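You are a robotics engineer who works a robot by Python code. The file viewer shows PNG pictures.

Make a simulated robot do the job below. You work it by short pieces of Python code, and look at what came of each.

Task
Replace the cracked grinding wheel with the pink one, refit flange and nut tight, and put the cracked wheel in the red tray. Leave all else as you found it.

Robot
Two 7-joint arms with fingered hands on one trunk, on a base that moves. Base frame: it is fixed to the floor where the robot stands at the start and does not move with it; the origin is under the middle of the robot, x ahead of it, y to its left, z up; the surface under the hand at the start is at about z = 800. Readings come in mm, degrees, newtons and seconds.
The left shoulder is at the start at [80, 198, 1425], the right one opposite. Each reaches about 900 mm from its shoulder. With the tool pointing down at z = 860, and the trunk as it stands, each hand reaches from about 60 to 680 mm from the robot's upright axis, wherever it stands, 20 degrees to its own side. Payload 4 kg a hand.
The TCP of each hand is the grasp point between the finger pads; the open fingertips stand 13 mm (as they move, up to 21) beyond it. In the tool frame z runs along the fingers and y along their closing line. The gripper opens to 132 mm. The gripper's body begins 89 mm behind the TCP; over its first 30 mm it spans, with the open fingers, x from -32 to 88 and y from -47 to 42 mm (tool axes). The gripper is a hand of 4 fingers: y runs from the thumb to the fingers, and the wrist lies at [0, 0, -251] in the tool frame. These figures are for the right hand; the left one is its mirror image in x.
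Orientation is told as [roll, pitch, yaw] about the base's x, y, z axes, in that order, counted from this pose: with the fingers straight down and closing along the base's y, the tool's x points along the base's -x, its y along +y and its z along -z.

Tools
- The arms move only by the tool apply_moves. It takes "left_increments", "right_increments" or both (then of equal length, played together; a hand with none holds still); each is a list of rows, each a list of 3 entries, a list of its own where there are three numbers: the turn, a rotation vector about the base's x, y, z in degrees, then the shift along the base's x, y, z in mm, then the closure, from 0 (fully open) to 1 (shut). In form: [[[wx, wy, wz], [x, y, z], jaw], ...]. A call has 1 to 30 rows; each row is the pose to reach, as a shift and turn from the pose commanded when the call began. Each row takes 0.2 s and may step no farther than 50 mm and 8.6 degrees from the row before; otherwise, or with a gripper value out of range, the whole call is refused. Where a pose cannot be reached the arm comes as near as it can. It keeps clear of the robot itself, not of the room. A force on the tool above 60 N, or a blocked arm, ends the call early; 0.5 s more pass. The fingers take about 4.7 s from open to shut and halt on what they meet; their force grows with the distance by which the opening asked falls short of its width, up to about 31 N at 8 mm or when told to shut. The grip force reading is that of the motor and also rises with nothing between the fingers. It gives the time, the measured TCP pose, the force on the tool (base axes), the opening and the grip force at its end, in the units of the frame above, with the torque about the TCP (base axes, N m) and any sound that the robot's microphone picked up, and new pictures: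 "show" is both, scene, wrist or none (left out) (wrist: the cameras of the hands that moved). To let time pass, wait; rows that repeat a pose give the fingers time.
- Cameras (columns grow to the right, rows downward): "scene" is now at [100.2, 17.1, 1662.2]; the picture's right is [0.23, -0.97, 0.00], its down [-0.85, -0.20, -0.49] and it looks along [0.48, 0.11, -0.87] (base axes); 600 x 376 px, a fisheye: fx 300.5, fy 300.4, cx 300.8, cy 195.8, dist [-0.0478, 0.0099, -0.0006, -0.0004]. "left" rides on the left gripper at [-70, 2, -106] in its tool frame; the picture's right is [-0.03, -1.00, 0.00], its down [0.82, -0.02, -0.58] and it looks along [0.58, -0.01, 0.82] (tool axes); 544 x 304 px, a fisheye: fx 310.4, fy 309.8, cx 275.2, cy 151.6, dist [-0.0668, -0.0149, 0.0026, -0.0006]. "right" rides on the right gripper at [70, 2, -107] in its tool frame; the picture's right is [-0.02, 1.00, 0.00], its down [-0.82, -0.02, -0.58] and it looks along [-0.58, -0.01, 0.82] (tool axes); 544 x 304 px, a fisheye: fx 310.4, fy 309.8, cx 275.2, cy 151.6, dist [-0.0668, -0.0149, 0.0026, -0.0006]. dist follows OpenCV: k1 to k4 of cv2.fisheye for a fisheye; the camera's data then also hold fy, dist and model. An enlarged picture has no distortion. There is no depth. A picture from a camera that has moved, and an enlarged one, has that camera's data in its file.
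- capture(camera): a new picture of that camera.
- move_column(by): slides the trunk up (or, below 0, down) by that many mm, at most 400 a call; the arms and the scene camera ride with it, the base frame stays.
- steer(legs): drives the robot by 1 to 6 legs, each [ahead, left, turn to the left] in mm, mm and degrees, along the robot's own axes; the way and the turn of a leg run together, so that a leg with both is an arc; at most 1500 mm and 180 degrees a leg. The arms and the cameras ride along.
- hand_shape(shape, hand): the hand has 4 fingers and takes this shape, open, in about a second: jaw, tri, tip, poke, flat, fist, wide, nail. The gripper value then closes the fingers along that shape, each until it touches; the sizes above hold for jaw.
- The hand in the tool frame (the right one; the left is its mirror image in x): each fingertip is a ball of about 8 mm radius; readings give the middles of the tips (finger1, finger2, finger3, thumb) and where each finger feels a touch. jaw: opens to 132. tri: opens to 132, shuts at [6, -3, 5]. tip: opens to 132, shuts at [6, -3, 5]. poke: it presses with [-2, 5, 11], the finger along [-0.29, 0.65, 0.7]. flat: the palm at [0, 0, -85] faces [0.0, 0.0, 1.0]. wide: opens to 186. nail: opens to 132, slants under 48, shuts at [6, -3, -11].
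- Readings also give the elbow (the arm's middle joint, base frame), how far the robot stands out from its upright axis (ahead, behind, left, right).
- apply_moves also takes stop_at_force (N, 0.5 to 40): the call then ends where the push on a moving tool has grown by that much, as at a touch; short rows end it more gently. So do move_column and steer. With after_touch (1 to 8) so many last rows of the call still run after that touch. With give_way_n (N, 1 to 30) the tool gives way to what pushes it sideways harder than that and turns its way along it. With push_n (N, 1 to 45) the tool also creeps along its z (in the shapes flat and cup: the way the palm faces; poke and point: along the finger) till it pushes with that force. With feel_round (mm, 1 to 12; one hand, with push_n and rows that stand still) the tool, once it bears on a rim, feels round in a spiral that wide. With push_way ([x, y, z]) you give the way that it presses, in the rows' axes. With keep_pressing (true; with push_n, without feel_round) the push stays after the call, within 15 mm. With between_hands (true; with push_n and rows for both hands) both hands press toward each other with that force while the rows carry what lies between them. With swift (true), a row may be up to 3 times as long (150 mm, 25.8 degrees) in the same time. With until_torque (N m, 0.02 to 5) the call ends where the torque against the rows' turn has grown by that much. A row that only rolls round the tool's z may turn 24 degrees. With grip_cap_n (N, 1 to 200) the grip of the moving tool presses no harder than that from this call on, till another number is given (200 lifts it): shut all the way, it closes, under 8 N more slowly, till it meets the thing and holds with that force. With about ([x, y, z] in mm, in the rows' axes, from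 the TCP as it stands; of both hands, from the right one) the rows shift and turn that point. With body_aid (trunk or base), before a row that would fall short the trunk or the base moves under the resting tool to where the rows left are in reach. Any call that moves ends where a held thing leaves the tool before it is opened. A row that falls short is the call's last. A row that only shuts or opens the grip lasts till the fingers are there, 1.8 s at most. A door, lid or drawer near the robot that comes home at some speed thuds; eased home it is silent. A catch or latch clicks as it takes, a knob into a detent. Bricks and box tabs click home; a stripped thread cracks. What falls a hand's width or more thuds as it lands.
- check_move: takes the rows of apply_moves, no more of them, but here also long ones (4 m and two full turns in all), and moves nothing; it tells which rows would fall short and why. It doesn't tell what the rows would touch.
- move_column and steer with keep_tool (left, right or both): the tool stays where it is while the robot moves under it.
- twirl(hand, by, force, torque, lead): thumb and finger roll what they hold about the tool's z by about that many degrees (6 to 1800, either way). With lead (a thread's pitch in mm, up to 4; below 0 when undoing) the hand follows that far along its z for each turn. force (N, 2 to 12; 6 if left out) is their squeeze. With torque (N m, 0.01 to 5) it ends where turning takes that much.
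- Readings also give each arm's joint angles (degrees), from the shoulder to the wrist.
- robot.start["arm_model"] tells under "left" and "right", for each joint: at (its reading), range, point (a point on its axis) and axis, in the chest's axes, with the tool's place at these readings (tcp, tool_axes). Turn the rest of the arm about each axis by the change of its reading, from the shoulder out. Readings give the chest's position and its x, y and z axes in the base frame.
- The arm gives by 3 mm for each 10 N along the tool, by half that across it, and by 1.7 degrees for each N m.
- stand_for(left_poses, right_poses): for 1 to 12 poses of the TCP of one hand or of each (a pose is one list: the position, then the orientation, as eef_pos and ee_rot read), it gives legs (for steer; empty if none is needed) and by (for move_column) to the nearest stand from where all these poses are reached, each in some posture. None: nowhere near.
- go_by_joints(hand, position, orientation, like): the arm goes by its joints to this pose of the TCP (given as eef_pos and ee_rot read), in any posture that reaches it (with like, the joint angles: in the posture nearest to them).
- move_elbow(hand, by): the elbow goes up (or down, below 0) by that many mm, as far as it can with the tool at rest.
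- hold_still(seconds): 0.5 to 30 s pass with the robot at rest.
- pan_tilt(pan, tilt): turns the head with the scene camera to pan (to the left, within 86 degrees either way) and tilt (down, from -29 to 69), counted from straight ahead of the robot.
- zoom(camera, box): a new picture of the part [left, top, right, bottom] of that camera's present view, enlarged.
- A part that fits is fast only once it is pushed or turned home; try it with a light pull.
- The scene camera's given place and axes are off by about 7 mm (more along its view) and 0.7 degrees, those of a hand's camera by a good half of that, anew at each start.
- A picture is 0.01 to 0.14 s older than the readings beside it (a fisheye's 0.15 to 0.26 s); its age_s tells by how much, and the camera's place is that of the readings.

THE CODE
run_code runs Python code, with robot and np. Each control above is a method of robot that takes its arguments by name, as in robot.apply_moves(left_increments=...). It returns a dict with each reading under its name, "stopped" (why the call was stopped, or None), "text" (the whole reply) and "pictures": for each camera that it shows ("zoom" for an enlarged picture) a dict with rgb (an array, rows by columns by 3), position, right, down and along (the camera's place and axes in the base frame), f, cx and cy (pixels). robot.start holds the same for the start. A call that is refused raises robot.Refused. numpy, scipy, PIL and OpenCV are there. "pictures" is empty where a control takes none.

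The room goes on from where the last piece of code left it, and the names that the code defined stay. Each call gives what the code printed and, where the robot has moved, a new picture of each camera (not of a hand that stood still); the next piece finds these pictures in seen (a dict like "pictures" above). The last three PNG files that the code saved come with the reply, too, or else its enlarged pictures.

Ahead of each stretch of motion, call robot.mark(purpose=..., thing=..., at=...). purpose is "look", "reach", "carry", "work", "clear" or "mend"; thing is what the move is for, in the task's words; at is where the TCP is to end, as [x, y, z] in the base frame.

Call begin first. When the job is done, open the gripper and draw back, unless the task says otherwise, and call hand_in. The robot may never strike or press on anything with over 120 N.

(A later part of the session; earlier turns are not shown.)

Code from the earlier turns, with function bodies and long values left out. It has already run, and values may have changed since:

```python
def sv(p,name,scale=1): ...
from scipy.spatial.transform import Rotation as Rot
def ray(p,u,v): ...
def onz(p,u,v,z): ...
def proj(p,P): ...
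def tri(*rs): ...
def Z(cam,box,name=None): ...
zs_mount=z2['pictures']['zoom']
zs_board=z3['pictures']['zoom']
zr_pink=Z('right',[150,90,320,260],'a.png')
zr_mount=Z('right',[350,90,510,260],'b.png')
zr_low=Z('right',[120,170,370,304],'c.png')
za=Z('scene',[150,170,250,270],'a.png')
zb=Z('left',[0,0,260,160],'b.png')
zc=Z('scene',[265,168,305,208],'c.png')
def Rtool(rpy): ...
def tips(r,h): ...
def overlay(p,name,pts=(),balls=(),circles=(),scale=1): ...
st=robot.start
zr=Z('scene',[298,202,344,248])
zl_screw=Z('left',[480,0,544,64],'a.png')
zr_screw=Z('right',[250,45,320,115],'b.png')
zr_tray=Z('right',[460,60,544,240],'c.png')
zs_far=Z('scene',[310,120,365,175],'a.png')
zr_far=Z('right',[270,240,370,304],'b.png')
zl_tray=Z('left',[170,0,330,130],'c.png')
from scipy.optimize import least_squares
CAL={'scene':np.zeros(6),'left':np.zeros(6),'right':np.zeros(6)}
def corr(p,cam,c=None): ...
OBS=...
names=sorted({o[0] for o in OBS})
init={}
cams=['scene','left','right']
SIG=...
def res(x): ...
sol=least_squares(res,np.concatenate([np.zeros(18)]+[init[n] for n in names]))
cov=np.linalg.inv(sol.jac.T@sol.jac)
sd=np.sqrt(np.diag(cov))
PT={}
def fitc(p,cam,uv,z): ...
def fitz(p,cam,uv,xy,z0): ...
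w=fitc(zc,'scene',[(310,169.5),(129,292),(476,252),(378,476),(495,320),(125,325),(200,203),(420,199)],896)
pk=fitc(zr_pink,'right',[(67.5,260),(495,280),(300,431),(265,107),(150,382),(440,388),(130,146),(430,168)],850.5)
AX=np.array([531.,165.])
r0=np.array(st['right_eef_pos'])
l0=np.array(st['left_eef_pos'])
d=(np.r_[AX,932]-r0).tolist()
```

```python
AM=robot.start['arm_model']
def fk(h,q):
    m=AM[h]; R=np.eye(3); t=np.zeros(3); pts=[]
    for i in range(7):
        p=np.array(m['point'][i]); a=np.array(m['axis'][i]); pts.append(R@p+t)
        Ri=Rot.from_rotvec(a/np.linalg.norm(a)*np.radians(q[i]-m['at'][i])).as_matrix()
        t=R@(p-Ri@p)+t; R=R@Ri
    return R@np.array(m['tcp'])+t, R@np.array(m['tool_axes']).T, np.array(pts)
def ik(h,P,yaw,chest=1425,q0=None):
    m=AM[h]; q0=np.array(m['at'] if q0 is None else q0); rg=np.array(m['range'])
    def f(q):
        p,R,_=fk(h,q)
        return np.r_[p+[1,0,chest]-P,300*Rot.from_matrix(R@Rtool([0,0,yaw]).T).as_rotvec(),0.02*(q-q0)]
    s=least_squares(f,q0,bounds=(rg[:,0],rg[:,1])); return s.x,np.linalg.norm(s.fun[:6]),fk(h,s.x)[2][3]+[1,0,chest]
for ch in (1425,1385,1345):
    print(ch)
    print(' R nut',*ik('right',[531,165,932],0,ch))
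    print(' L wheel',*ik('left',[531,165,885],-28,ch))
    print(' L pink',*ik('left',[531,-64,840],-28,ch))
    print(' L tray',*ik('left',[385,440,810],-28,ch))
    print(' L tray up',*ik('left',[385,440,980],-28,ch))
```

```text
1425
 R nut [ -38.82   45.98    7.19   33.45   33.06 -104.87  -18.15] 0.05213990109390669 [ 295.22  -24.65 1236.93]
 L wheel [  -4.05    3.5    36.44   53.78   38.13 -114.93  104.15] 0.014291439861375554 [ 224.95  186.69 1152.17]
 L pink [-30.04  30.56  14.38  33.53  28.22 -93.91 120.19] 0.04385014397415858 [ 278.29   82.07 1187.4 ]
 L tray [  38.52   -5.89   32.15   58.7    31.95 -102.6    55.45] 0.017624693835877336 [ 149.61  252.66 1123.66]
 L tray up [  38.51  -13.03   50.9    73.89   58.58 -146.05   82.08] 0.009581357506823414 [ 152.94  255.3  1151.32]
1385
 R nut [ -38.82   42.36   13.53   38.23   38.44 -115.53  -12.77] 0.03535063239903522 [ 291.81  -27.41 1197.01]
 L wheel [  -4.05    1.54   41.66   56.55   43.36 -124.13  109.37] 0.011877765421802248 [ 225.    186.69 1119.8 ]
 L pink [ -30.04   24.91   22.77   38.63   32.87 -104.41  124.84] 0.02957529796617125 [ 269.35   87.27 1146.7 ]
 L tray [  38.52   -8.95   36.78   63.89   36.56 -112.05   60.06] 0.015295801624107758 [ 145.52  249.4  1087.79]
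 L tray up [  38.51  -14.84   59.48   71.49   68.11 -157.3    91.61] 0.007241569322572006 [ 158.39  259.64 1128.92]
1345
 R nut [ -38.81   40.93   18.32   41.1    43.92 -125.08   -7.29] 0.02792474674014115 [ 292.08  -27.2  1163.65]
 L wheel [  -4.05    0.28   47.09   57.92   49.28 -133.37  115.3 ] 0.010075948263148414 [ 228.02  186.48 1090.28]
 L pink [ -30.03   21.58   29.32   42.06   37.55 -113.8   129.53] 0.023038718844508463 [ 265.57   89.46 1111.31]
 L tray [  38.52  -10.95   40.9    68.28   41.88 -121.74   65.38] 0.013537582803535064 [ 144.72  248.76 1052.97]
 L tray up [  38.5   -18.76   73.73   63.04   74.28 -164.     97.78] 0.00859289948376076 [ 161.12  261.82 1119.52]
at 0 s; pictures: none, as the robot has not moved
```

```python
last=dict(st); LOG=[]
CMD={h:np.r_[st[h+'_eef_pos'],st[h+'_ee_rot'][2]] for h in ('left','right')}
JAW={'left':0.,'right':0.}
def rep(r,hs=('left','right')):
    print('t',r.get('time_s'),'stopped:',r['stopped'],'chest',r.get('chest position'))
    for h in hs:
        print(h,'pos',r[h+'_eef_pos'],'rot',r[h+'_ee_rot'],'F',r[h+'_ft_force'],'M',r[h+'_moment'],'open',r[h+'_opening'],'grip',r[h+'_grasp_force'])
        print('   tips',r[h+'_fingertips'],'q',r[h+'_joint angles'])
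    ex={k:v for k,v in r.items() if k not in st}
    if ex: print('   extra',ex)
def curve(wps,blend=30):
    W=[np.array(w,float) for w in wps]; out=[W[0]]
    for i in range(1,len(W)-1):
        a,b,c=W[i-1],W[i],W[i+1]
        la=max(np.linalg.norm((b-a)[:3]),1e-6); lc=max(np.linalg.norm((c-b)[:3]),1e-6)
        bl=blend[i-1] if hasattr(blend,'__len__') else blend
        p0=b+(a-b)*min(bl/la,0.5 if i>1 else 1); p2=b+(c-b)*min(bl/lc,0.5 if i<len(W)-2 else 1)
        for t in np.linspace(0,1,12): out.append((1-t)**2*p0+2*t*(1-t)*b+t*t*p2)
    out.append(W[-1]); return np.array(out)
def sample(wps,v=35,w=8.2,blend=30,n=None,ramp=2.5):
    C=curve(wps,blend); D=np.diff(C,axis=0)
    s=np.r_[0,np.cumsum(np.maximum(np.linalg.norm(D[:,:3],axis=1)/v,np.abs(D[:,3])/w)+1e-9)]
    if n is None: n=int(np.ceil(s[-1]+ramp))
    t=np.linspace(0,n,n*20+1); vel=np.minimum(1,np.minimum(t,n-t)/max(min(ramp,n/2),1e-3)); u=np.r_[0,np.cumsum((vel[1:]+vel[:-1])/2)]; u=u/u[-1]*s[-1]
    u=u[20::20]
    return np.stack([np.interp(u,s,C[:,k]) for k in range(4)],1)
def torows(h,P,jaw):
    J=np.broadcast_to(jaw,(len(P),))
    return [[[0,0,float(p[3]-CMD[h][3])],[float(x) for x in p[:3]-CMD[h][:3]],float(j)] for p,j in zip(np.array(P,float),J)]
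def meas(r,h):
    y=r[h+'_ee_rot'][2]; y+=360*np.round((CMD[h][3]-y)/360); return np.r_[r[h+'_eef_pos'],y]
def play(paths,jaws=None,quiet=False,sync=False,**kw):
    global last
    jaws=jaws or {}
    args={h+'_increments':torows(h,P,jaws.get(h,JAW[h])) for h,P in paths.items()}
    r=robot.apply_moves(**args,**kw); last=r; LOG.append(r)
    for h,P in paths.items():
        JAW[h]=args[h+'_increments'][-1][2]
        if r['stopped'] or sync:
            y0=CMD[h][3]; y1=P[-1][3]; CMD[h][3]=(y0+y1)/2; CMD[h]=meas(r,h)
        else: CMD[h]=np.array(P[-1],float)
    if not quiet: rep(r,list(paths))
    return r
def go(h,wps,jaw=None,v=35,w=8.2,blend=30,hold=0,n=None,ramp=2.5,**kw):
    P=sample([CMD[h]]+list(wps),v,w,blend,n,ramp)
    if hold: P=np.vstack([P]+[P[-1]]*hold)
    return play({h:P},None if jaw is None else {h:jaw},**kw)
robot.mark(purpose='reach',thing='nut',at=[531,165,932])
r=go('right',[[510,140,1000,-120],[531,165,968,-150]],jaw=0.55,blend=40)
print(r['text'])
n1=Z('right',[175,70,375,270],'a.png'); rn1=r
```

```text
t 5.4 stopped: None chest [2.2, 1.4, 1423.2]
right pos [527.6, 164.6, 969.4] rot [0.1, -0.5, -149.7] F [0.4, 0.2, 0.0] M [-0.02, -0.01, 0.01] open 59.5 grip 0.1
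   tips [[17.9, 38.2, 5.7], [-18.1, 37.6, 6.3], [-18.4, -37.4, 6.4], [17.5, -38.0, 5.1]] q [-39.0, 36.9, 33.5, 18.0, 34.3, -107.6, 133.0]
   extra {"right joints allow a turn about the tool's z of": [40.0, -310.0]}
time_s: 5.4
left_eef_pos: [368.2, 276.5, 984.7]
left_ee_rot: [0.0, 0.1, 0.1]
left_ft_force: [0.7, 0.2, -0.1]
left_moment: [0.0, -0.01, 0.0]
left_opening: 132.0
left_grasp_force: 0.1
left_shape: jaw
left_fingertips: [[-18.6, 74.0, 4.6], [18.4, 74.0, 4.4], [18.1, -73.5, 5.3], [-17.9, -73.7, 4.9]]
left_joint angles: [15.2, -40.2, 66.7, 84.7, 57.5, -144.7, 132.3]
left_elbow: [79.0, 199.4, 1159.3]
right_eef_pos: [527.6, 164.6, 969.4]
right_ee_rot: [0.1, -0.5, -149.7]
right_ft_force: [0.4, 0.2, 0.0]
right_moment: [-0.02, -0.01, 0.01]
right_opening: 59.5
right_grasp_force: 0.1
right_shape: jaw
right_fingertips: [[17.9, 38.2, 5.7], [-18.1, 37.6, 6.3], [-18.4, -37.4, 6.4], [17.5, -38.0, 5.1]]
right_joint angles: [-39.0, 36.9, 33.5, 18.0, 34.3, -107.6, 133.0]
right_elbow: [290.0, -27.5, 1267.5]
right joints allow a turn about the tool's z of: [40.0, -310.0]
trunk travel left (down, up): [-835.0, 5.0]
robot x, y, heading: [1.5, 2.3, -0.3]
stands out: [617.0, 275.0, 360.0, 291.0]
chest position: [2.2, 1.4, 1423.2]
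chest axes: [[1.0, 0.0, -0.0019], [0.0, 1.0, -0.0013], [0.0019, 0.0013, 1.0]]
head pan, tilt: [13.5, 60.4]
at 5 s; pictures: scene, right, a.png
```

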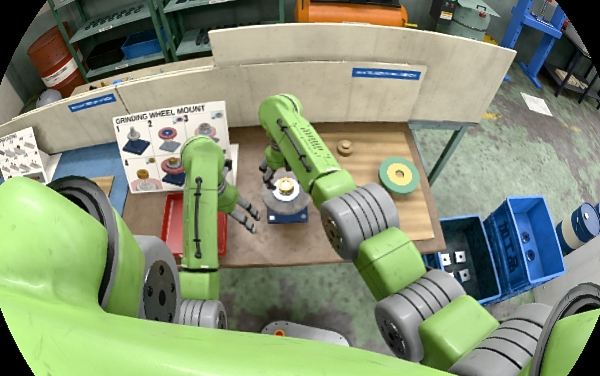

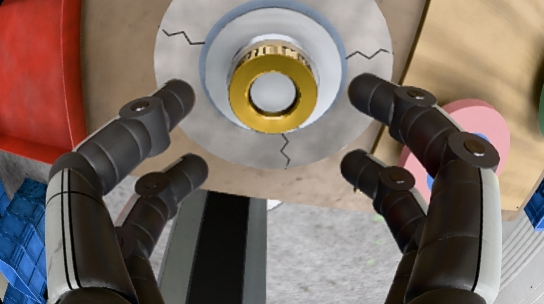

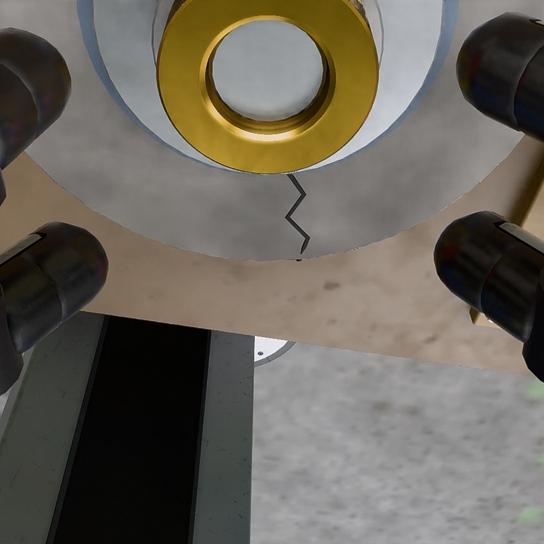

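```python
n1=Z('right',[150,0,400,180],'a.png'); n1b=Z('right',[215,25,335,145],'b.png')
s1=Z('scene',[260,165,312,217],'c.png')
for p in (n1,n1b,s1): print({k:(v if k!='rgb' else v.shape) for k,v in p.items()})
```

```text
{'position': array([ 589.5,  198.4, 1078.4]), 'right': array([ 0.48, -0.88,  0.  ]), 'down': array([-0.71, -0.39,  0.58]), 'along': array([-0.51, -0.28, -0.81]), 'f': 558.0, 'cx': 272.3, 'cy': 409.6, 'age_s': 0.24, 'rgb': (544, 544, 3)}
{'position': array([ 589.5,  198.4, 1078.4]), 'right': array([ 0.48, -0.88,  0.  ]), 'down': array([-0.71, -0.39,  0.58]), 'along': array([-0.51, -0.28, -0.81]), 'f': 1279.1, 'cx': 272.9, 'cy': 570.9, 'age_s': 0.24, 'rgb': (544, 544, 3)}
{'position': array([ 101.5,   18.4, 1659.6]), 'right': array([ 0.23, -0.97,  0.  ]), 'down': array([-0.85, -0.2 , -0.49]), 'along': array([ 0.48,  0.11, -0.87]), 'f': 2238.3, 'cx': 411.7, 'cy': 336.1, 'age_s': 0.157, 'rgb': (600, 600, 3)}
at 5 s; pictures: a.png, b.png, c.png
```

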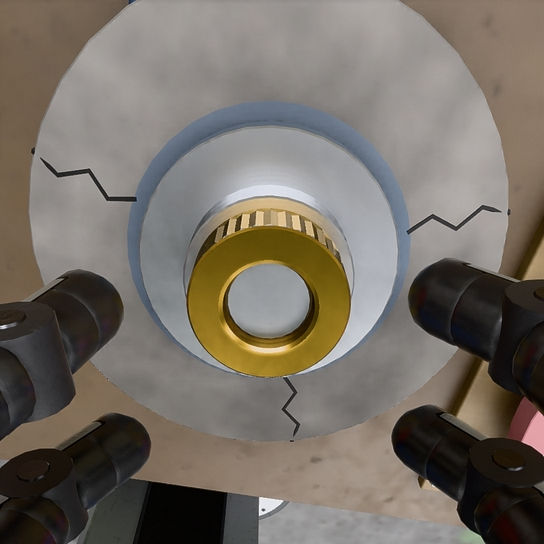

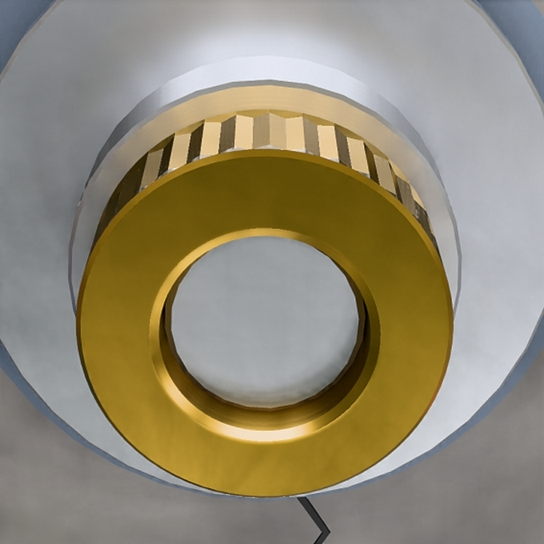

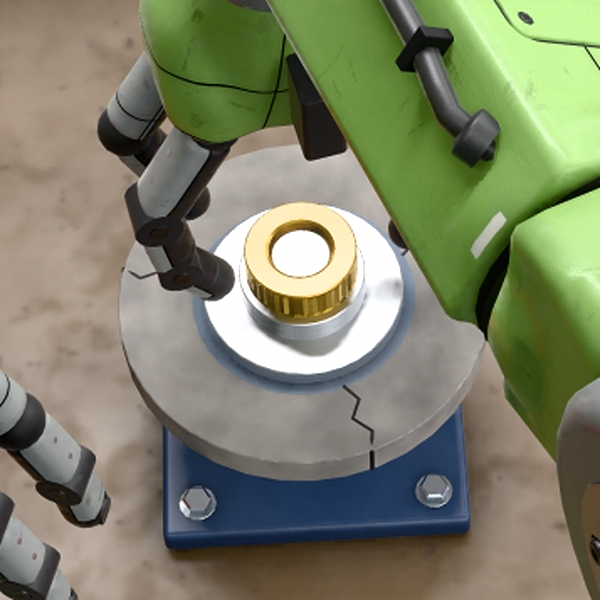

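```python
OBS+=[('cr1',n1,'right',509,212,1.5),('cr2',n1,'right',292,440,1.5),('cr3',n1,'right',33,150,1.5),('cr3',zs_mount,'scene',126,228,2),
      ('cr2',s1,'scene',372,453,2),('cr3',s1,'scene',123,269,2),('bolt',s1,'scene',434,490,2)]
CIR=[('wheel',zc,'scene',[(310,169.5),(495,320),(125,325),(200,203),(420,199)],1.5),
('nut',zc,'scene',[(307,226.5),(251,273),(363,273),(307,319.5)],1),
('hub',zc,'scene',[(246,298),(371,298),(308,350)],1.5),
('fl',zc,'scene',[(210,313),(409,313),(310,398),(275,235)],1),
('sp',zc,'scene',[(307,254),(279,278),(335,278)],1),
('nut',n1b,'right',[(76.5,320),(454,320),(265,150),(270,497)],2),
('sp',n1b,'right',[(171,315),(360,315),(265,407)],3),
('hub',n1b,'right',[(68,268),(462,268),(268,81)],2),
('fl',n1,'right',[(270,126),(140,255),(398,255)],1.5),
('wheel',n1,'right',[(29,195),(509,200),(270,440),(100,30),(425,18)],2)]
TIPS=[(n1,'right',rn1,[(444,294),(421,435),(121,443),(88,305)],3)]
def BA(verbose=True):
    global PT,CIRC,AXF
    names=sorted({o[0] for o in OBS}); cn=sorted({c[0] for c in CIR})
    key=lambda p,c:(c,)+tuple(np.round(p['position'],1))
    keys=sorted({key(o[1],o[2]) for o in OBS+CIR})
    x0=[np.concatenate([CAL[c] for c in cams])]
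    for n in names: x0.append(PT[n] if n in PT else tri(*[ray(corr(o[1],o[2]),o[3],o[4]) for o in OBS if o[0]==n])[0])
    C0={'wheel':[896,75],'nut':[934,21],'hub':[916,25],'fl':[904,40],'sp':[930,11]}
    for n in cn: x0.append(C0.get(n,[900,20]))
    x0+= [AX,[0,0],np.zeros(6*len(keys))]
    a=18;b=a+3*len(names);c_=b+2*len(cn)
    def res(x):
        C={c:x[6*i:6*i+6] for i,c in enumerate(cams)}; P={n:x[a+3*i:a+3+3*i] for i,n in enumerate(names)}
        Q={n:x[b+2*i:b+2+2*i] for i,n in enumerate(cn)}; ax=x[c_:c_+2]; tp=x[c_+2:c_+4]; N={k:x[c_+4+6*i:c_+10+6*i] for i,k in enumerate(keys)}
        r=[C[c]/SIG[c] for c in cams]+[tp/2]+[v/[.7,.7,.7,.1,.1,.1] for v in N.values()]
        for n,p,c,u,v,s in OBS: r.append((proj(corr(p,c,C[c]+N[key(p,c)]),P[n])[0]-[u,v])/s)
        for n,p,c,uv,s in CIR:
            q=corr(p,c,C[c]+N[key(p,c)]); X=np.array([onz(q,u,v,Q[n][0]) for u,v in uv])
            r.append((np.hypot(*(X[:,:2]-ax).T)-Q[n][1])*p['f']/np.linalg.norm(X-q['position'],axis=1)/s)
        for p,h,rr,uv,s in TIPS:
            T=np.array(rr[h+'_fingertips']); T=T+np.c_[0*T[:,0],np.sign(T[:,1])*tp[0],0*T[:,0]+tp[1]]
            W=np.array(rr[h+'_eef_pos'])+T@Rtool(rr[h+'_ee_rot']).T
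            r.append(((proj(corr(p,h,C[h]),W)-uv)/s).ravel())
        r.append(np.array([P[k][2]-P['sNL'][2] for k in ('sFL','sFR','sNR')])/0.3)
        r.append(np.array([P[k][2]-Q['wheel'][0] for k in ('cr1','cr2','cr3')])/0.5)
        return np.concatenate(r)
    sol=least_squares(res,np.concatenate(x0)); x=sol.x; sd=np.sqrt(np.diag(np.linalg.inv(sol.jac.T@sol.jac)))
    for i,c in enumerate(cams): CAL[c]=x[6*i:6*i+6]; print(c,CAL[c],sd[6*i:6*i+6])
    for i,n in enumerate(names):
        PT[n]=x[a+3*i:a+3+3*i]
        if verbose: print(n,PT[n],sd[a+3*i:a+3+3*i])
    CIRC={n:x[b+2*i:b+2+2*i] for i,n in enumerate(cn)}; AXF=x[c_:c_+2]
    print('cost',sol.cost,CIRC,sd[b:c_],'axis',AXF,sd[c_:c_+2],'tip',x[c_+2:c_+4])
BA()
overlay(corr(n1,'right'),'a.png',balls=[(P,8) for P in tips(rn1,'right')],circles=[(np.r_[AXF,v[0]],v[1]) for v in CIRC.values()],scale=1.5)
```

```text
scene [-0.42  1.61 -8.17  0.3   0.   -0.48] [2.52 2.75 3.84 0.19 0.17 0.2 ]
left [ 1.88  2.13 -1.43 -0.03  0.    0.16] [1.49 1.42 1.88 0.22 0.19 0.2 ]
right [ 0.61 -0.98  8.54  0.2   0.13  0.02] [0.5  0.93 1.51 0.16 0.16 0.16]
bolt [499.38 103.23 815.35] [2.15 1.18 4.26]
cr1 [577.92 108.06 897.2 ] [0.87 0.79 1.81]
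cr2 [469.64 121.69 897.31] [0.72 0.78 1.8 ]
cr3 [525.39 239.38 897.28] [0.88 1.02 1.83]
green [ 715.   -183.86  849.62] [3.78 2.21 3.45]
ib [556.55 367.05 811.34] [1.73 2.26 3.22]
peg [795.15  19.21 845.85] [2.9  1.2  2.64]
sFL [847.24 121.04 812.53] [2.84 1.35 2.56]
sFR [ 947.14 -194.74  812.5 ] [3.79 2.3  2.56]
sNL [427.75 -10.97 812.52] [0.81 0.79 2.54]
sNR [ 527.42 -327.65  812.52] [2.03 2.56 2.56]
tFL [452.88 577.24 829.97] [2.76 7.43 8.2 ]
tFR [515.08 373.16 836.99] [1.87 3.49 4.16]
tNR [311.75 304.4  841.82] [3.93 2.28 8.06]
cost 17.24192118594274 {'fl': array([905.49,  39.31]), 'hub': array([918.36,  24.63]), 'nut': array([934.66,  21.59]), 'sp': array([930.74,  11.01]), 'wheel': array([897.27,  74.11])} [1.76 0.25 1.78 0.19 1.66 0.15 1.75 0.2  1.8  0.46] axis [530.18 165.1 ] [0.71 0.71] tip [-1.17 -0.7 ]
at 5 s; pictures: a.png
```

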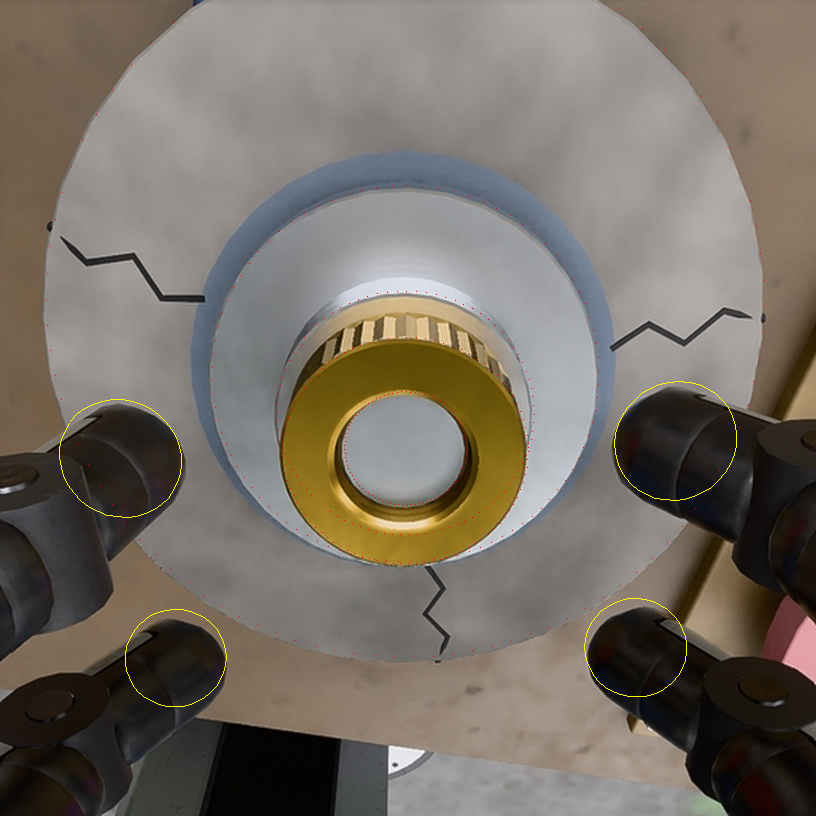

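```python
AX=AXF.copy()
CMD['right']=meas(last,'right')
r=go('right',[[AX[0],AX[1],931,CMD['right'][3]]],jaw=1-45/132,v=14,ramp=1.5)
n2=Z('right',[195,50,355,210],'a.png'); rn2=r
overlay(corr(n2,'right'),'a.png',balls=[(P,8) for P in tips(r,'right')],circles=[(np.r_[AXF,v[0]],v[1]) for v in CIRC.values()],scale=1.5)
```

```text
t 6.8 stopped: None chest [2.3, 1.5, 1423.2]
right pos [530.4, 163.3, 930.2] rot [0.1, -0.6, -149.6] F [0.5, 0.4, 0.1] M [-0.03, -0.01, 0.0] open 43.7 grip 0.0
   tips [[17.9, 30.1, 5.7], [-17.8, 30.3, 5.3], [-18.1, -30.8, 5.0], [18.0, -31.6, 4.9]] q [-38.8, 41.9, 23.2, 17.0, 30.4, -99.1, 128.8]
   extra {"right joints allow a turn about the tool's z of": [40.0, -300.0]}
at 7 s; pictures: scene, right, a.png
```

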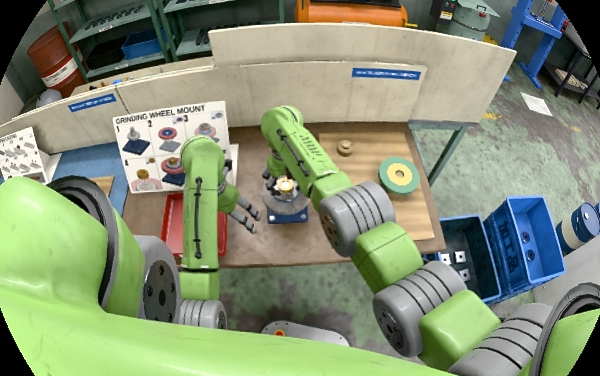

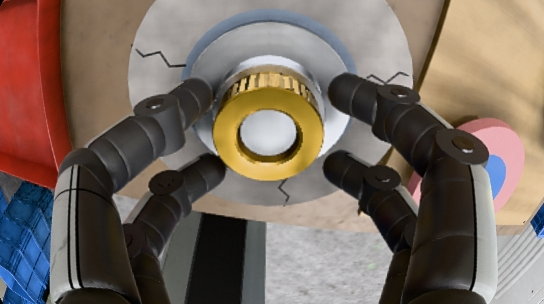

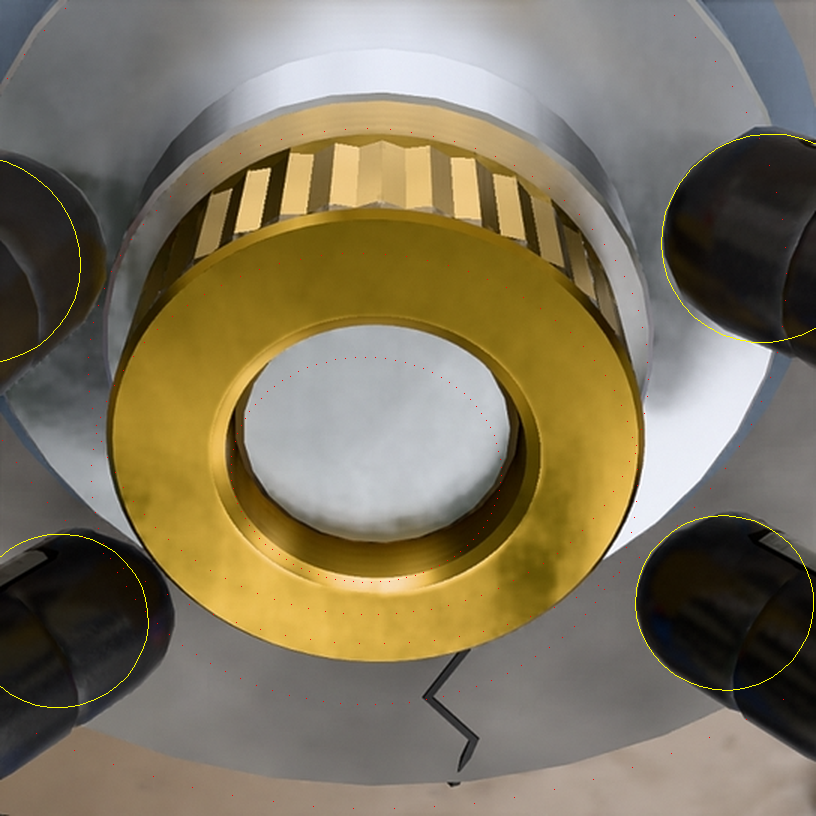

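```python
sc=lambda L,s=1.5:[((u+.5)/s-.5,(v+.5)/s-.5) for u,v in L]
CIR+=[('nut',n2,'right',sc([(107,440),(644,440),(378,208),(378,661)]),1.5),('sp',n2,'right',sc([(243,430),(511,430),(378,541)]),3),('hub',n2,'right',sc([(104,335),(653,335),(378,94)]),2)]
OBS+=[('cr2',n2,'right',*sc([(453,783)])[0],1.5)]
BA(False)
n3=Z('right',[120,20,420,230],'b.png')
c=robot.capture(camera='right'); print(c['text']); print(c['pictures']['right']['position'],n2['position'],n3['position'])
overlay(corr(n3,'right'),'b.png',balls=[(P,8) for P in tips(r,'right')],circles=[(np.r_[AXF,v[0]],v[1]) for v in CIRC.values()],scale=2)
s2=Z('scene',[260,165,312,217],'c.png')
overlay(corr(s2,'scene'),'c.png',balls=[(P,8) for P in tips(r,'right')],circles=[(np.r_[AXF,v[0]],v[1]) for v in CIRC.values()],scale=1.5)
```

```text
scene [ -0.3    2.31 -10.01   0.34   0.    -0.45] [2.52 2.74 3.77 0.19 0.17 0.2 ]
left [ 1.47  1.66 -1.11 -0.01 -0.02  0.14] [1.46 1.39 1.86 0.22 0.19 0.2 ]
right [ 0.64 -0.78  8.02  0.26  0.09  0.02] [0.5  0.92 1.49 0.15 0.15 0.16]
cost 25.910943825778354 {'fl': array([903.67,  39.5 ]), 'hub': array([916.72,  24.66]), 'nut': array([932.76,  21.67]), 'sp': array([928.94,  11.09]), 'wheel': array([895.63,  74.42])} [1.7  0.24 1.66 0.17 1.59 0.14 1.65 0.17 1.71 0.43] axis [531.15 165.32] [0.61 0.59] tip [-1.03 -0.75]
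taken
[ 593.3  197.3 1038.1] [ 593.3  197.3 1038.1] [ 593.3  197.3 1038.1]
at 7 s; pictures: b.png, c.png
```

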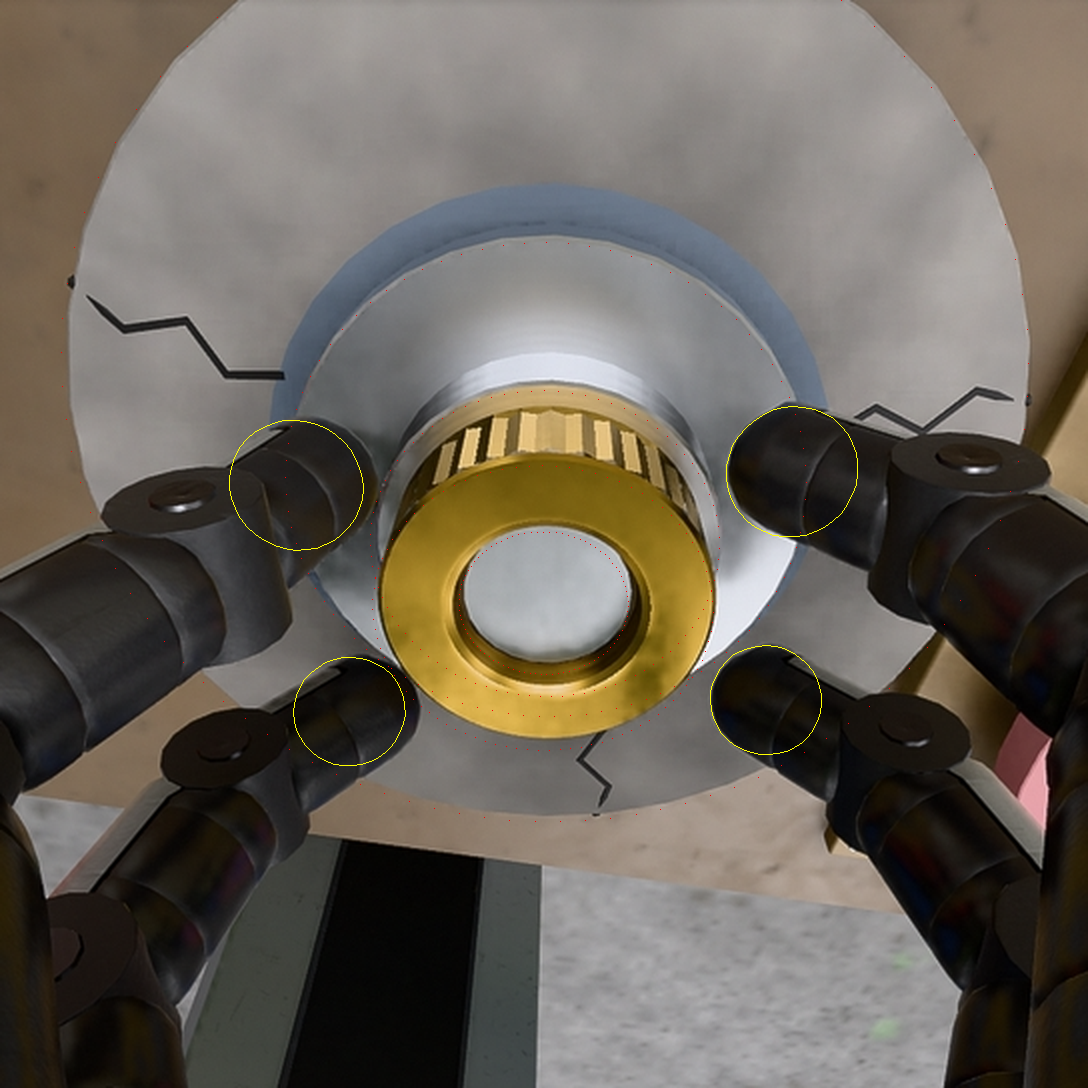

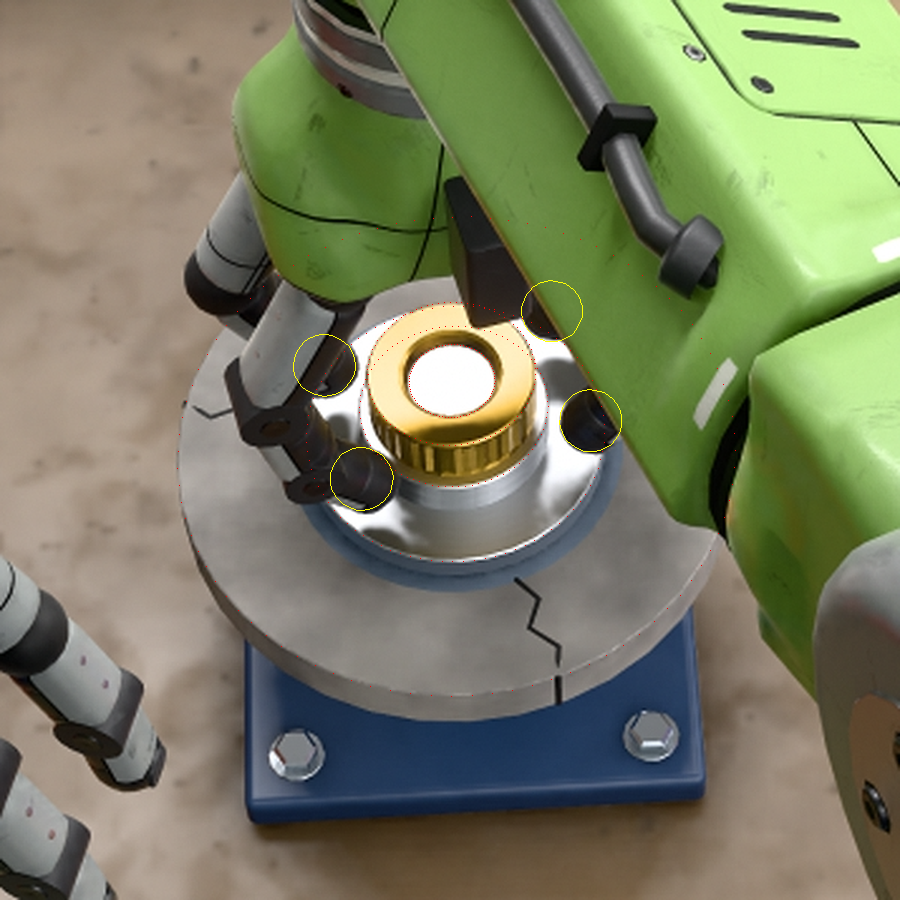

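```python
f=fitc(n2,'right',sc([(107,440),(644,440),(378,208),(378,661)]),932.3); print(f)
CMD['right']=meas(last,'right')
tgt=np.array([531.3,165.3,930.2,CMD['right'][3]])
r=play({'right':[tgt]*4},{'right':[1-40/132,1,1,1]})
print([l for l in r['text'].split('\n') if 'touch' in l or 'feel' in l])
```

```text
(array([532.89, 165.7 , 932.3 ]), np.float64(21.384002176563516), np.float64(0.012768394835454869))
t 9.0 stopped: None chest [3.5, 2.5, 1422.5]
right pos [531.1, 165.9, 929.2] rot [0.1, -0.6, -150.0] F [2.1, -0.4, 0.8] M [-0.08, 0.06, -0.17] open 25.1 grip 30.8
   tips [[18.1, 18.2, 4.5], [-17.9, 17.7, 3.7], [-18.8, -19.7, 3.8], [19.2, -15.6, 3.0]] q [-38.9, 43.3, 21.8, 16.5, 30.0, -98.5, 129.0]
   extra {'left_mean force': [0.24, -0.05, 0.1], 'right_mean force': [0.58, -0.31, 0.05], 'right_touch': [[16.1, 13.6, 4.6], [-14.0, 14.5, 5.1], [-16.6, -16.5, 4.4], [17.6, -13.9, 3.1]], "right joints allow a turn about the tool's z of": [40.0, -300.0]}
['right_touch: [[16.1, 13.6, 4.6], [-14.0, 14.5, 5.1], [-16.6, -16.5, 4.4], [17.6, -13.9, 3.1]]']
at 9 s; pictures: scene, right
```

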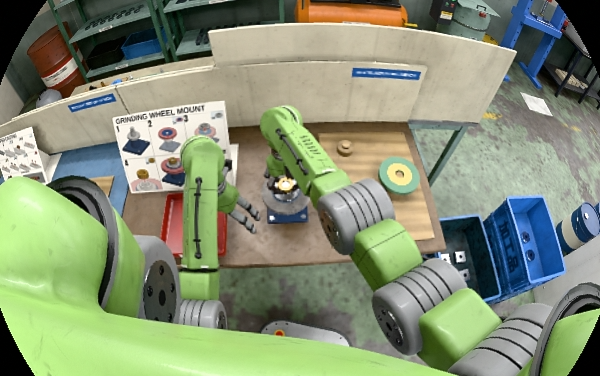

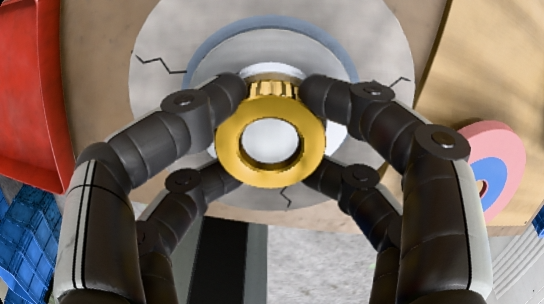

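```python
g0=Z('right',[195,50,355,210],'a.png')
robot.mark(purpose='work',thing='nut',at=[531,165,931])
c=CMD['right'].copy()
P=[c+[0,0,0.2*a/30,a] for a in (3,6,10,14,18,24,30)]
r=play({'right':P},until_torque=1.6)
print(r['text'][:200])
g1=Z('right',[195,50,355,210],'b.png')
```

```text
t 10.8 stopped: None chest [3.8, 2.6, 1422.5]
right pos [532.4, 166.2, 928.3] rot [0.1, -0.4, -120.3] F [3.2, -0.7, 0.9] M [-0.16, 0.11, -0.14] open 24.4 grip 31.4
   tips [[18.8, 16.5, 4.3], [-18.3, 19.0, 4.9], [-18.8, -19.7, 3.8], [19.1, -15.4, 2.9]] q [-39.0, 43.0, 20.2, 19.5, 30.4, -99.7, 100.1]
   extra {'right_touch': [[14.9, 14.7, 5.0], [-15.8, 14.9, 5.3], [-15.9, -17.7, 5.2], [16.3, -13.0, 2.8]], "right joints allow a turn about the tool's z of": [70.0, -270.0]}
time_s: 10.8
left_eef_pos: [368.4, 276.5, 984.6]
left_ee_rot: [0.0, 0.1, 0.1]
left_ft_force: [-0.8, 0.2, -0.1]
left_moment: [-0.04, 0.03, 0.0]
left_opening: 132.0
left_grasp_force: 0.1
left_shape: jaw
at 11 s; pictures: scene, right, a.png, b.png
```

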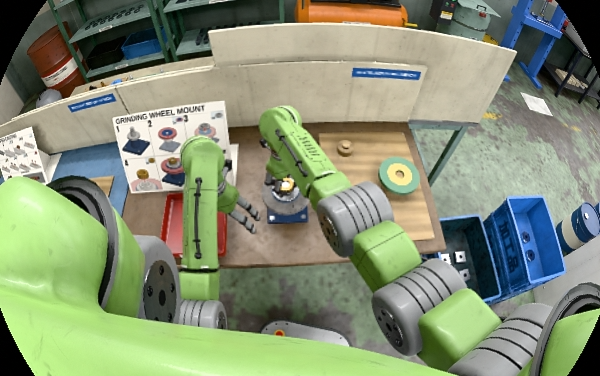

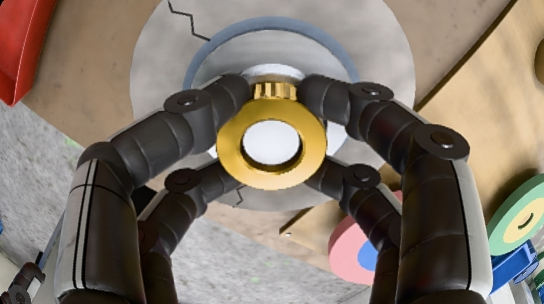

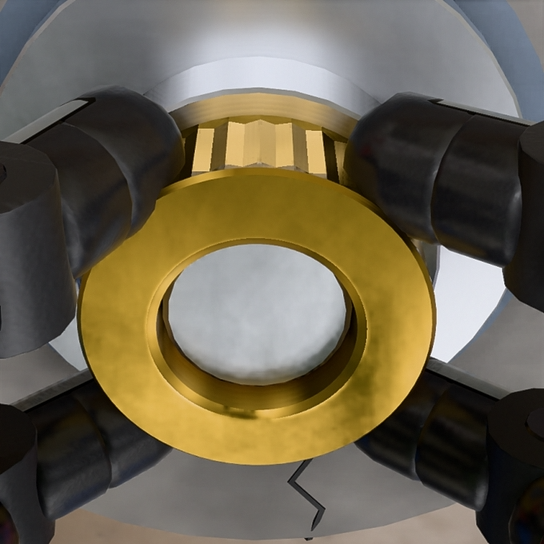

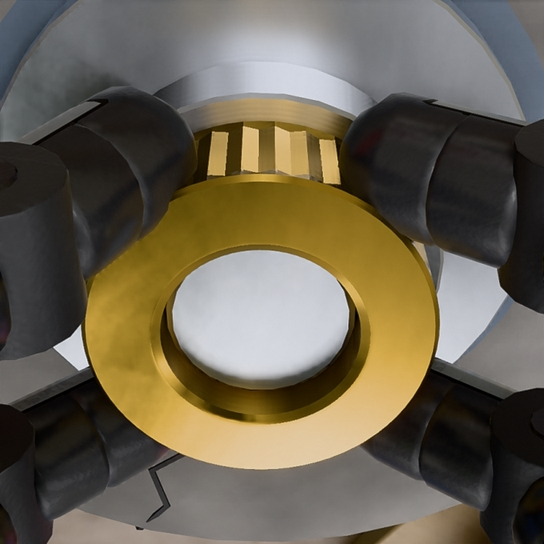

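```python
def roll(h,dyaw,dz=0,w=22,dxy=(0,0),**kw):
    c=CMD[h]; return go(h,[c+[dxy[0],dxy[1],dz,dyaw]],w=w,ramp=kw.pop('ramp',1.5),**kw)
try:
    r=roll('right',260,2.6,until_torque=1.0)
except robot.Refused as e: print('refused',e)
g2=Z('right',[195,50,355,210],'a.png'); rg2=last
g2w=Z('right',[120,20,420,230],'b.png')
```

```text
t 13.9 stopped: None chest [4.3, 0.5, 1422.1]
right pos [532.4, 165.2, 930.1] rot [-0.1, -0.2, 140.2] F [2.0, -1.8, -3.4] M [0.04, 0.11, -0.02] open 24.4 grip 30.5
   tips [[18.8, 16.5, 4.3], [-18.3, 19.0, 4.9], [-18.8, -19.7, 3.8], [19.1, -15.4, 2.9]] q [-38.8, 45.0, 6.0, 37.8, 34.5, -107.5, -157.1]
   extra {'right_touch': [[14.4, 14.4, 4.1], [-15.3, 15.4, 4.3], [-16.2, -15.9, 4.6], [16.3, -13.3, 4.0]], "right joints allow a turn about the tool's z of": [330.0, -10.0]}
at 14 s; pictures: scene, right, a.png, b.png
```

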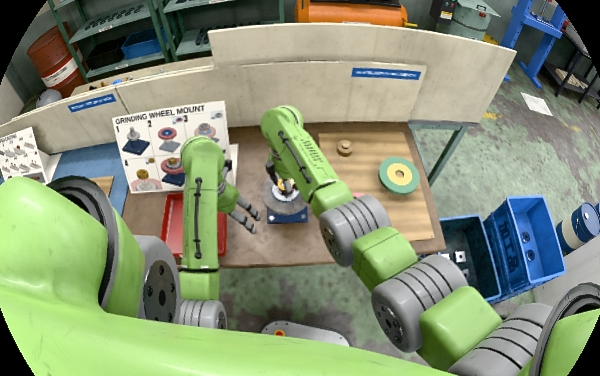

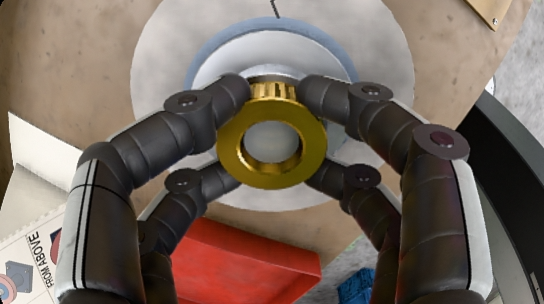

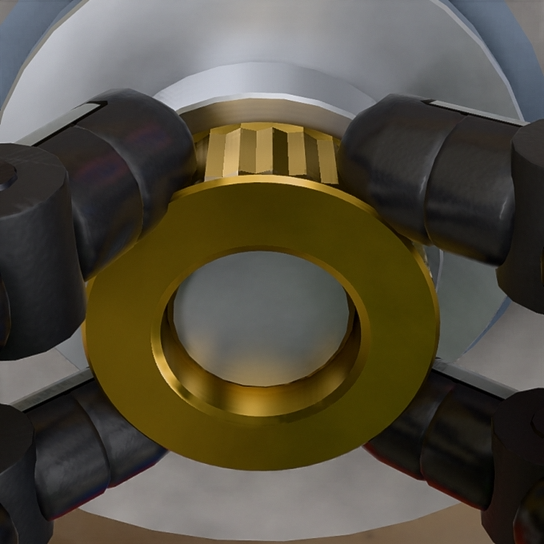

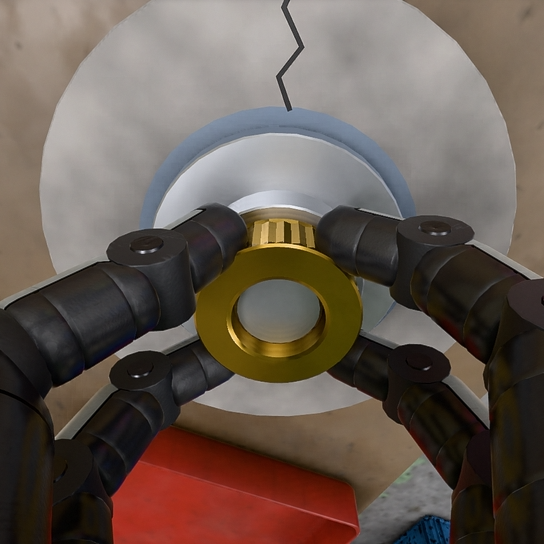

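```python
OPN=1-44/132
def rewind(h,dyaw,dz=0,dxy=(0,0),**kw):
    c=CMD[h].copy(); P=sample([c,c+[dxy[0],dxy[1],dz,dyaw]],w=23,ramp=1.5)
    P=np.vstack([c,P,P[-1]]); J=[OPN]*(len(P)-1)+[1]
    return play({h:P},{h:J},**kw)
turned=290
r=rewind('right',-320,-1.0,(0.3,-0.2))
r=roll('right',320,2.9,w=23,until_torque=1.0); turned+=320
g3=Z('right',[195,50,355,210],'a.png'); rg3=last
```

```text
t 19.4 stopped: stopped in row 17 (left hand): the arm was blocked (arm near the robot's body); the commanded pose is now the measured one chest [3.5, 2.5, 1420.5]
right pos [531.8, 167.3, 932.9] rot [0.1, -0.5, -177.3] F [0.2, 0.1, -0.4] M [0.02, -0.01, -0.02] open 44.6 grip 0.0
   tips [[18.3, 30.8, 5.2], [-17.0, 30.0, 5.0], [-17.2, -30.1, 5.8], [18.0, -29.6, 4.5]] q [-38.8, 43.5, 25.9, 10.7, 29.4, -96.3, 155.3]
   extra {"right joints allow a turn about the tool's z of": [20.0, -330.0], 'stops so far': 1, 'stopped in row 17 (left hand)': "the arm was blocked (arm near the robot's body); the commanded pose is now the measured one"}
t 23.1 stopped: None chest [2.2, 0.4, 1416.4]
right pos [533.6, 165.9, 932.8] rot [0.3, -0.4, 142.9] F [-1.2, -4.0, -1.5] M [0.04, 0.04, -0.06] open 23.0 grip 31.1
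   tips [[17.8, 17.5, 4.2], [-18.4, 19.4, 4.0], [-17.8, -18.8, 4.9], [19.9, -15.2, 4.4]] q [-38.8, 45.1, 6.9, 37.7, 35.4, -109.4, -158.8]
   extra {'right_touch': [[16.1, 13.6, 3.8], [-15.1, 16.5, 3.8], [-15.7, -16.0, 5.0], [15.9, -13.0, 4.2]], "right joints allow a turn about the tool's z of": [340.0, -10.0], 'stops so far': 1}
at 23 s; pictures: scene, a.png
```

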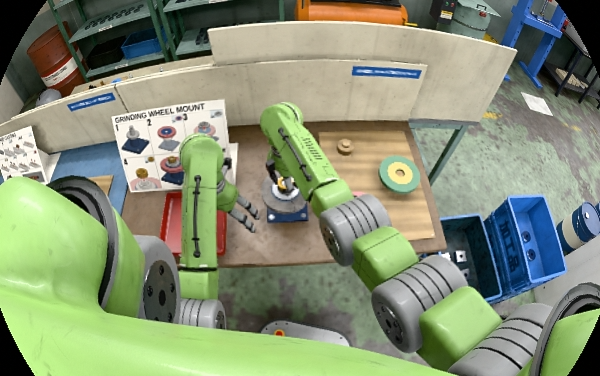

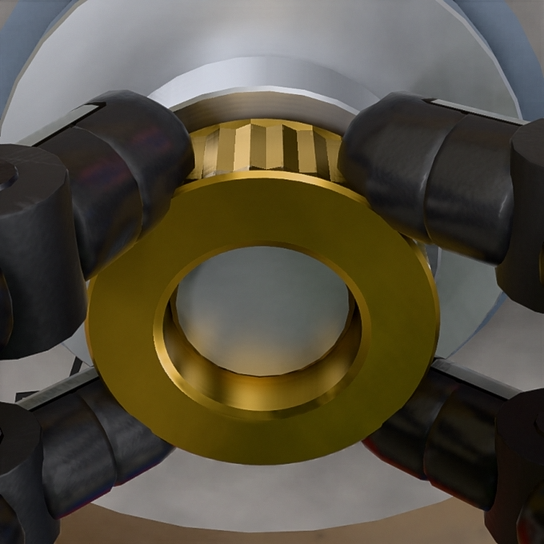

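```python
for r in LOG: print(r['time_s'],r['chest position'],r['left_eef_pos'],r['left_ee_rot'],r['left_joint angles'],r['left_elbow'],r['left_ft_force'])
print(LOG[-2]['text'])
g3w=Z('right',[120,20,420,230],'a.png')
s3=Z('scene',[260,165,312,217],'b.png')
```

```text
5.4 [2.2, 1.4, 1423.2] [368.2, 276.5, 984.7] [0.0, 0.1, 0.1] [15.2, -40.2, 66.7, 84.7, 57.5, -144.7, 132.3] [79.0, 199.4, 1159.3] [0.7, 0.2, -0.1]
6.8 [2.3, 1.5, 1423.2] [368.2, 276.5, 984.6] [0.0, 0.1, 0.1] [15.1, -40.3, 66.7, 84.8, 57.5, -144.7, 132.3] [79.0, 199.4, 1159.3] [-0.3, 0.7, 0.2]
9.0 [3.5, 2.5, 1422.5] [368.5, 276.4, 984.5] [0.0, 0.1, 0.1] [15.2, -40.3, 66.7, 84.8, 57.5, -144.7, 132.4] [78.7, 197.0, 1160.2] [-0.1, -0.2, 0.5]
10.8 [3.8, 2.6, 1422.5] [368.4, 276.5, 984.6] [0.0, 0.1, 0.1] [15.2, -40.4, 66.7, 84.9, 57.5, -144.7, 132.3] [78.7, 197.0, 1160.2] [-0.8, 0.2, -0.1]
13.9 [4.3, 0.5, 1422.1] [368.7, 276.2, 984.3] [0.0, 0.1, 0.1] [15.2, -40.4, 66.7, 84.9, 57.5, -144.7, 132.3] [78.9, 199.0, 1159.2] [0.2, 0.0, -0.9]
19.4 [3.5, 2.5, 1420.5] [368.0, 276.2, 984.5] [0.0, 0.1, 0.1] [15.1, -41.8, 69.3, 83.2, 56.8, -143.7, 131.6] [78.6, 198.1, 1162.1] [-0.5, -0.8, 0.9]
23.1 [2.2, 0.4, 1416.4] [368.1, 276.0, 984.6] [0.0, 0.1, 0.1] [15.2, -42.2, 70.3, 83.1, 57.4, -144.6, 132.2] [74.8, 196.9, 1158.0] [0.4, -0.4, -0.4]
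time_s: 19.4
left_eef_pos: [368.0, 276.2, 984.5]
left_ee_rot: [0.0, 0.1, 0.1]
left_ft_force: [-0.5, -0.8, 0.9]
left_moment: [0.01, 0.01, -0.02]
left_opening: 132.0
left_grasp_force: 0.0
left_shape: jaw
left_fingertips: [[-18.6, 74.0, 4.6], [18.4, 74.0, 4.4], [18.1, -73.5, 5.3], [-17.9, -73.7, 4.9]]
left_joint angles: [15.1, -41.8, 69.3, 83.2, 56.8, -143.7, 131.6]
left_elbow: [78.6, 198.1, 1162.1]
right_eef_pos: [531.8, 167.3, 932.9]
right_ee_rot: [0.1, -0.5, -177.3]
right_ft_force: [0.2, 0.1, -0.4]
right_moment: [0.02, -0.01, -0.02]
right_opening: 44.6
right_grasp_force: 0.0
right_shape: jaw
right_fingertips: [[18.3, 30.8, 5.2], [-17.0, 30.0, 5.0], [-17.2, -30.1, 5.8], [18.0, -29.6, 4.5]]
right_joint angles: [-38.8, 43.5, 25.9, 10.7, 29.4, -96.3, 155.3]
right_elbow: [306.3, -20.2, 1274.7]
right joints allow a turn about the tool's z of: [20.0, -330.0]
trunk travel left (down, up): [-830.0, 10.0]
robot x, y, heading: [1.5, 2.3, -0.3]
stands out: [628.0, 275.0, 359.0, 291.0]
chest position: [3.5, 2.5, 1420.5]
chest axes: [[1.0, 0.0, -0.0019], [0.0, 1.0, -0.0013], [0.0019, 0.0013, 1.0]]
head pan, tilt: [13.5, 60.4]
stops so far: 1
stopped in row 17 (left hand): the arm was blocked (arm near the robot's body); the commanded pose is now the measured one
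at 23 s; pictures: a.png, b.png
```

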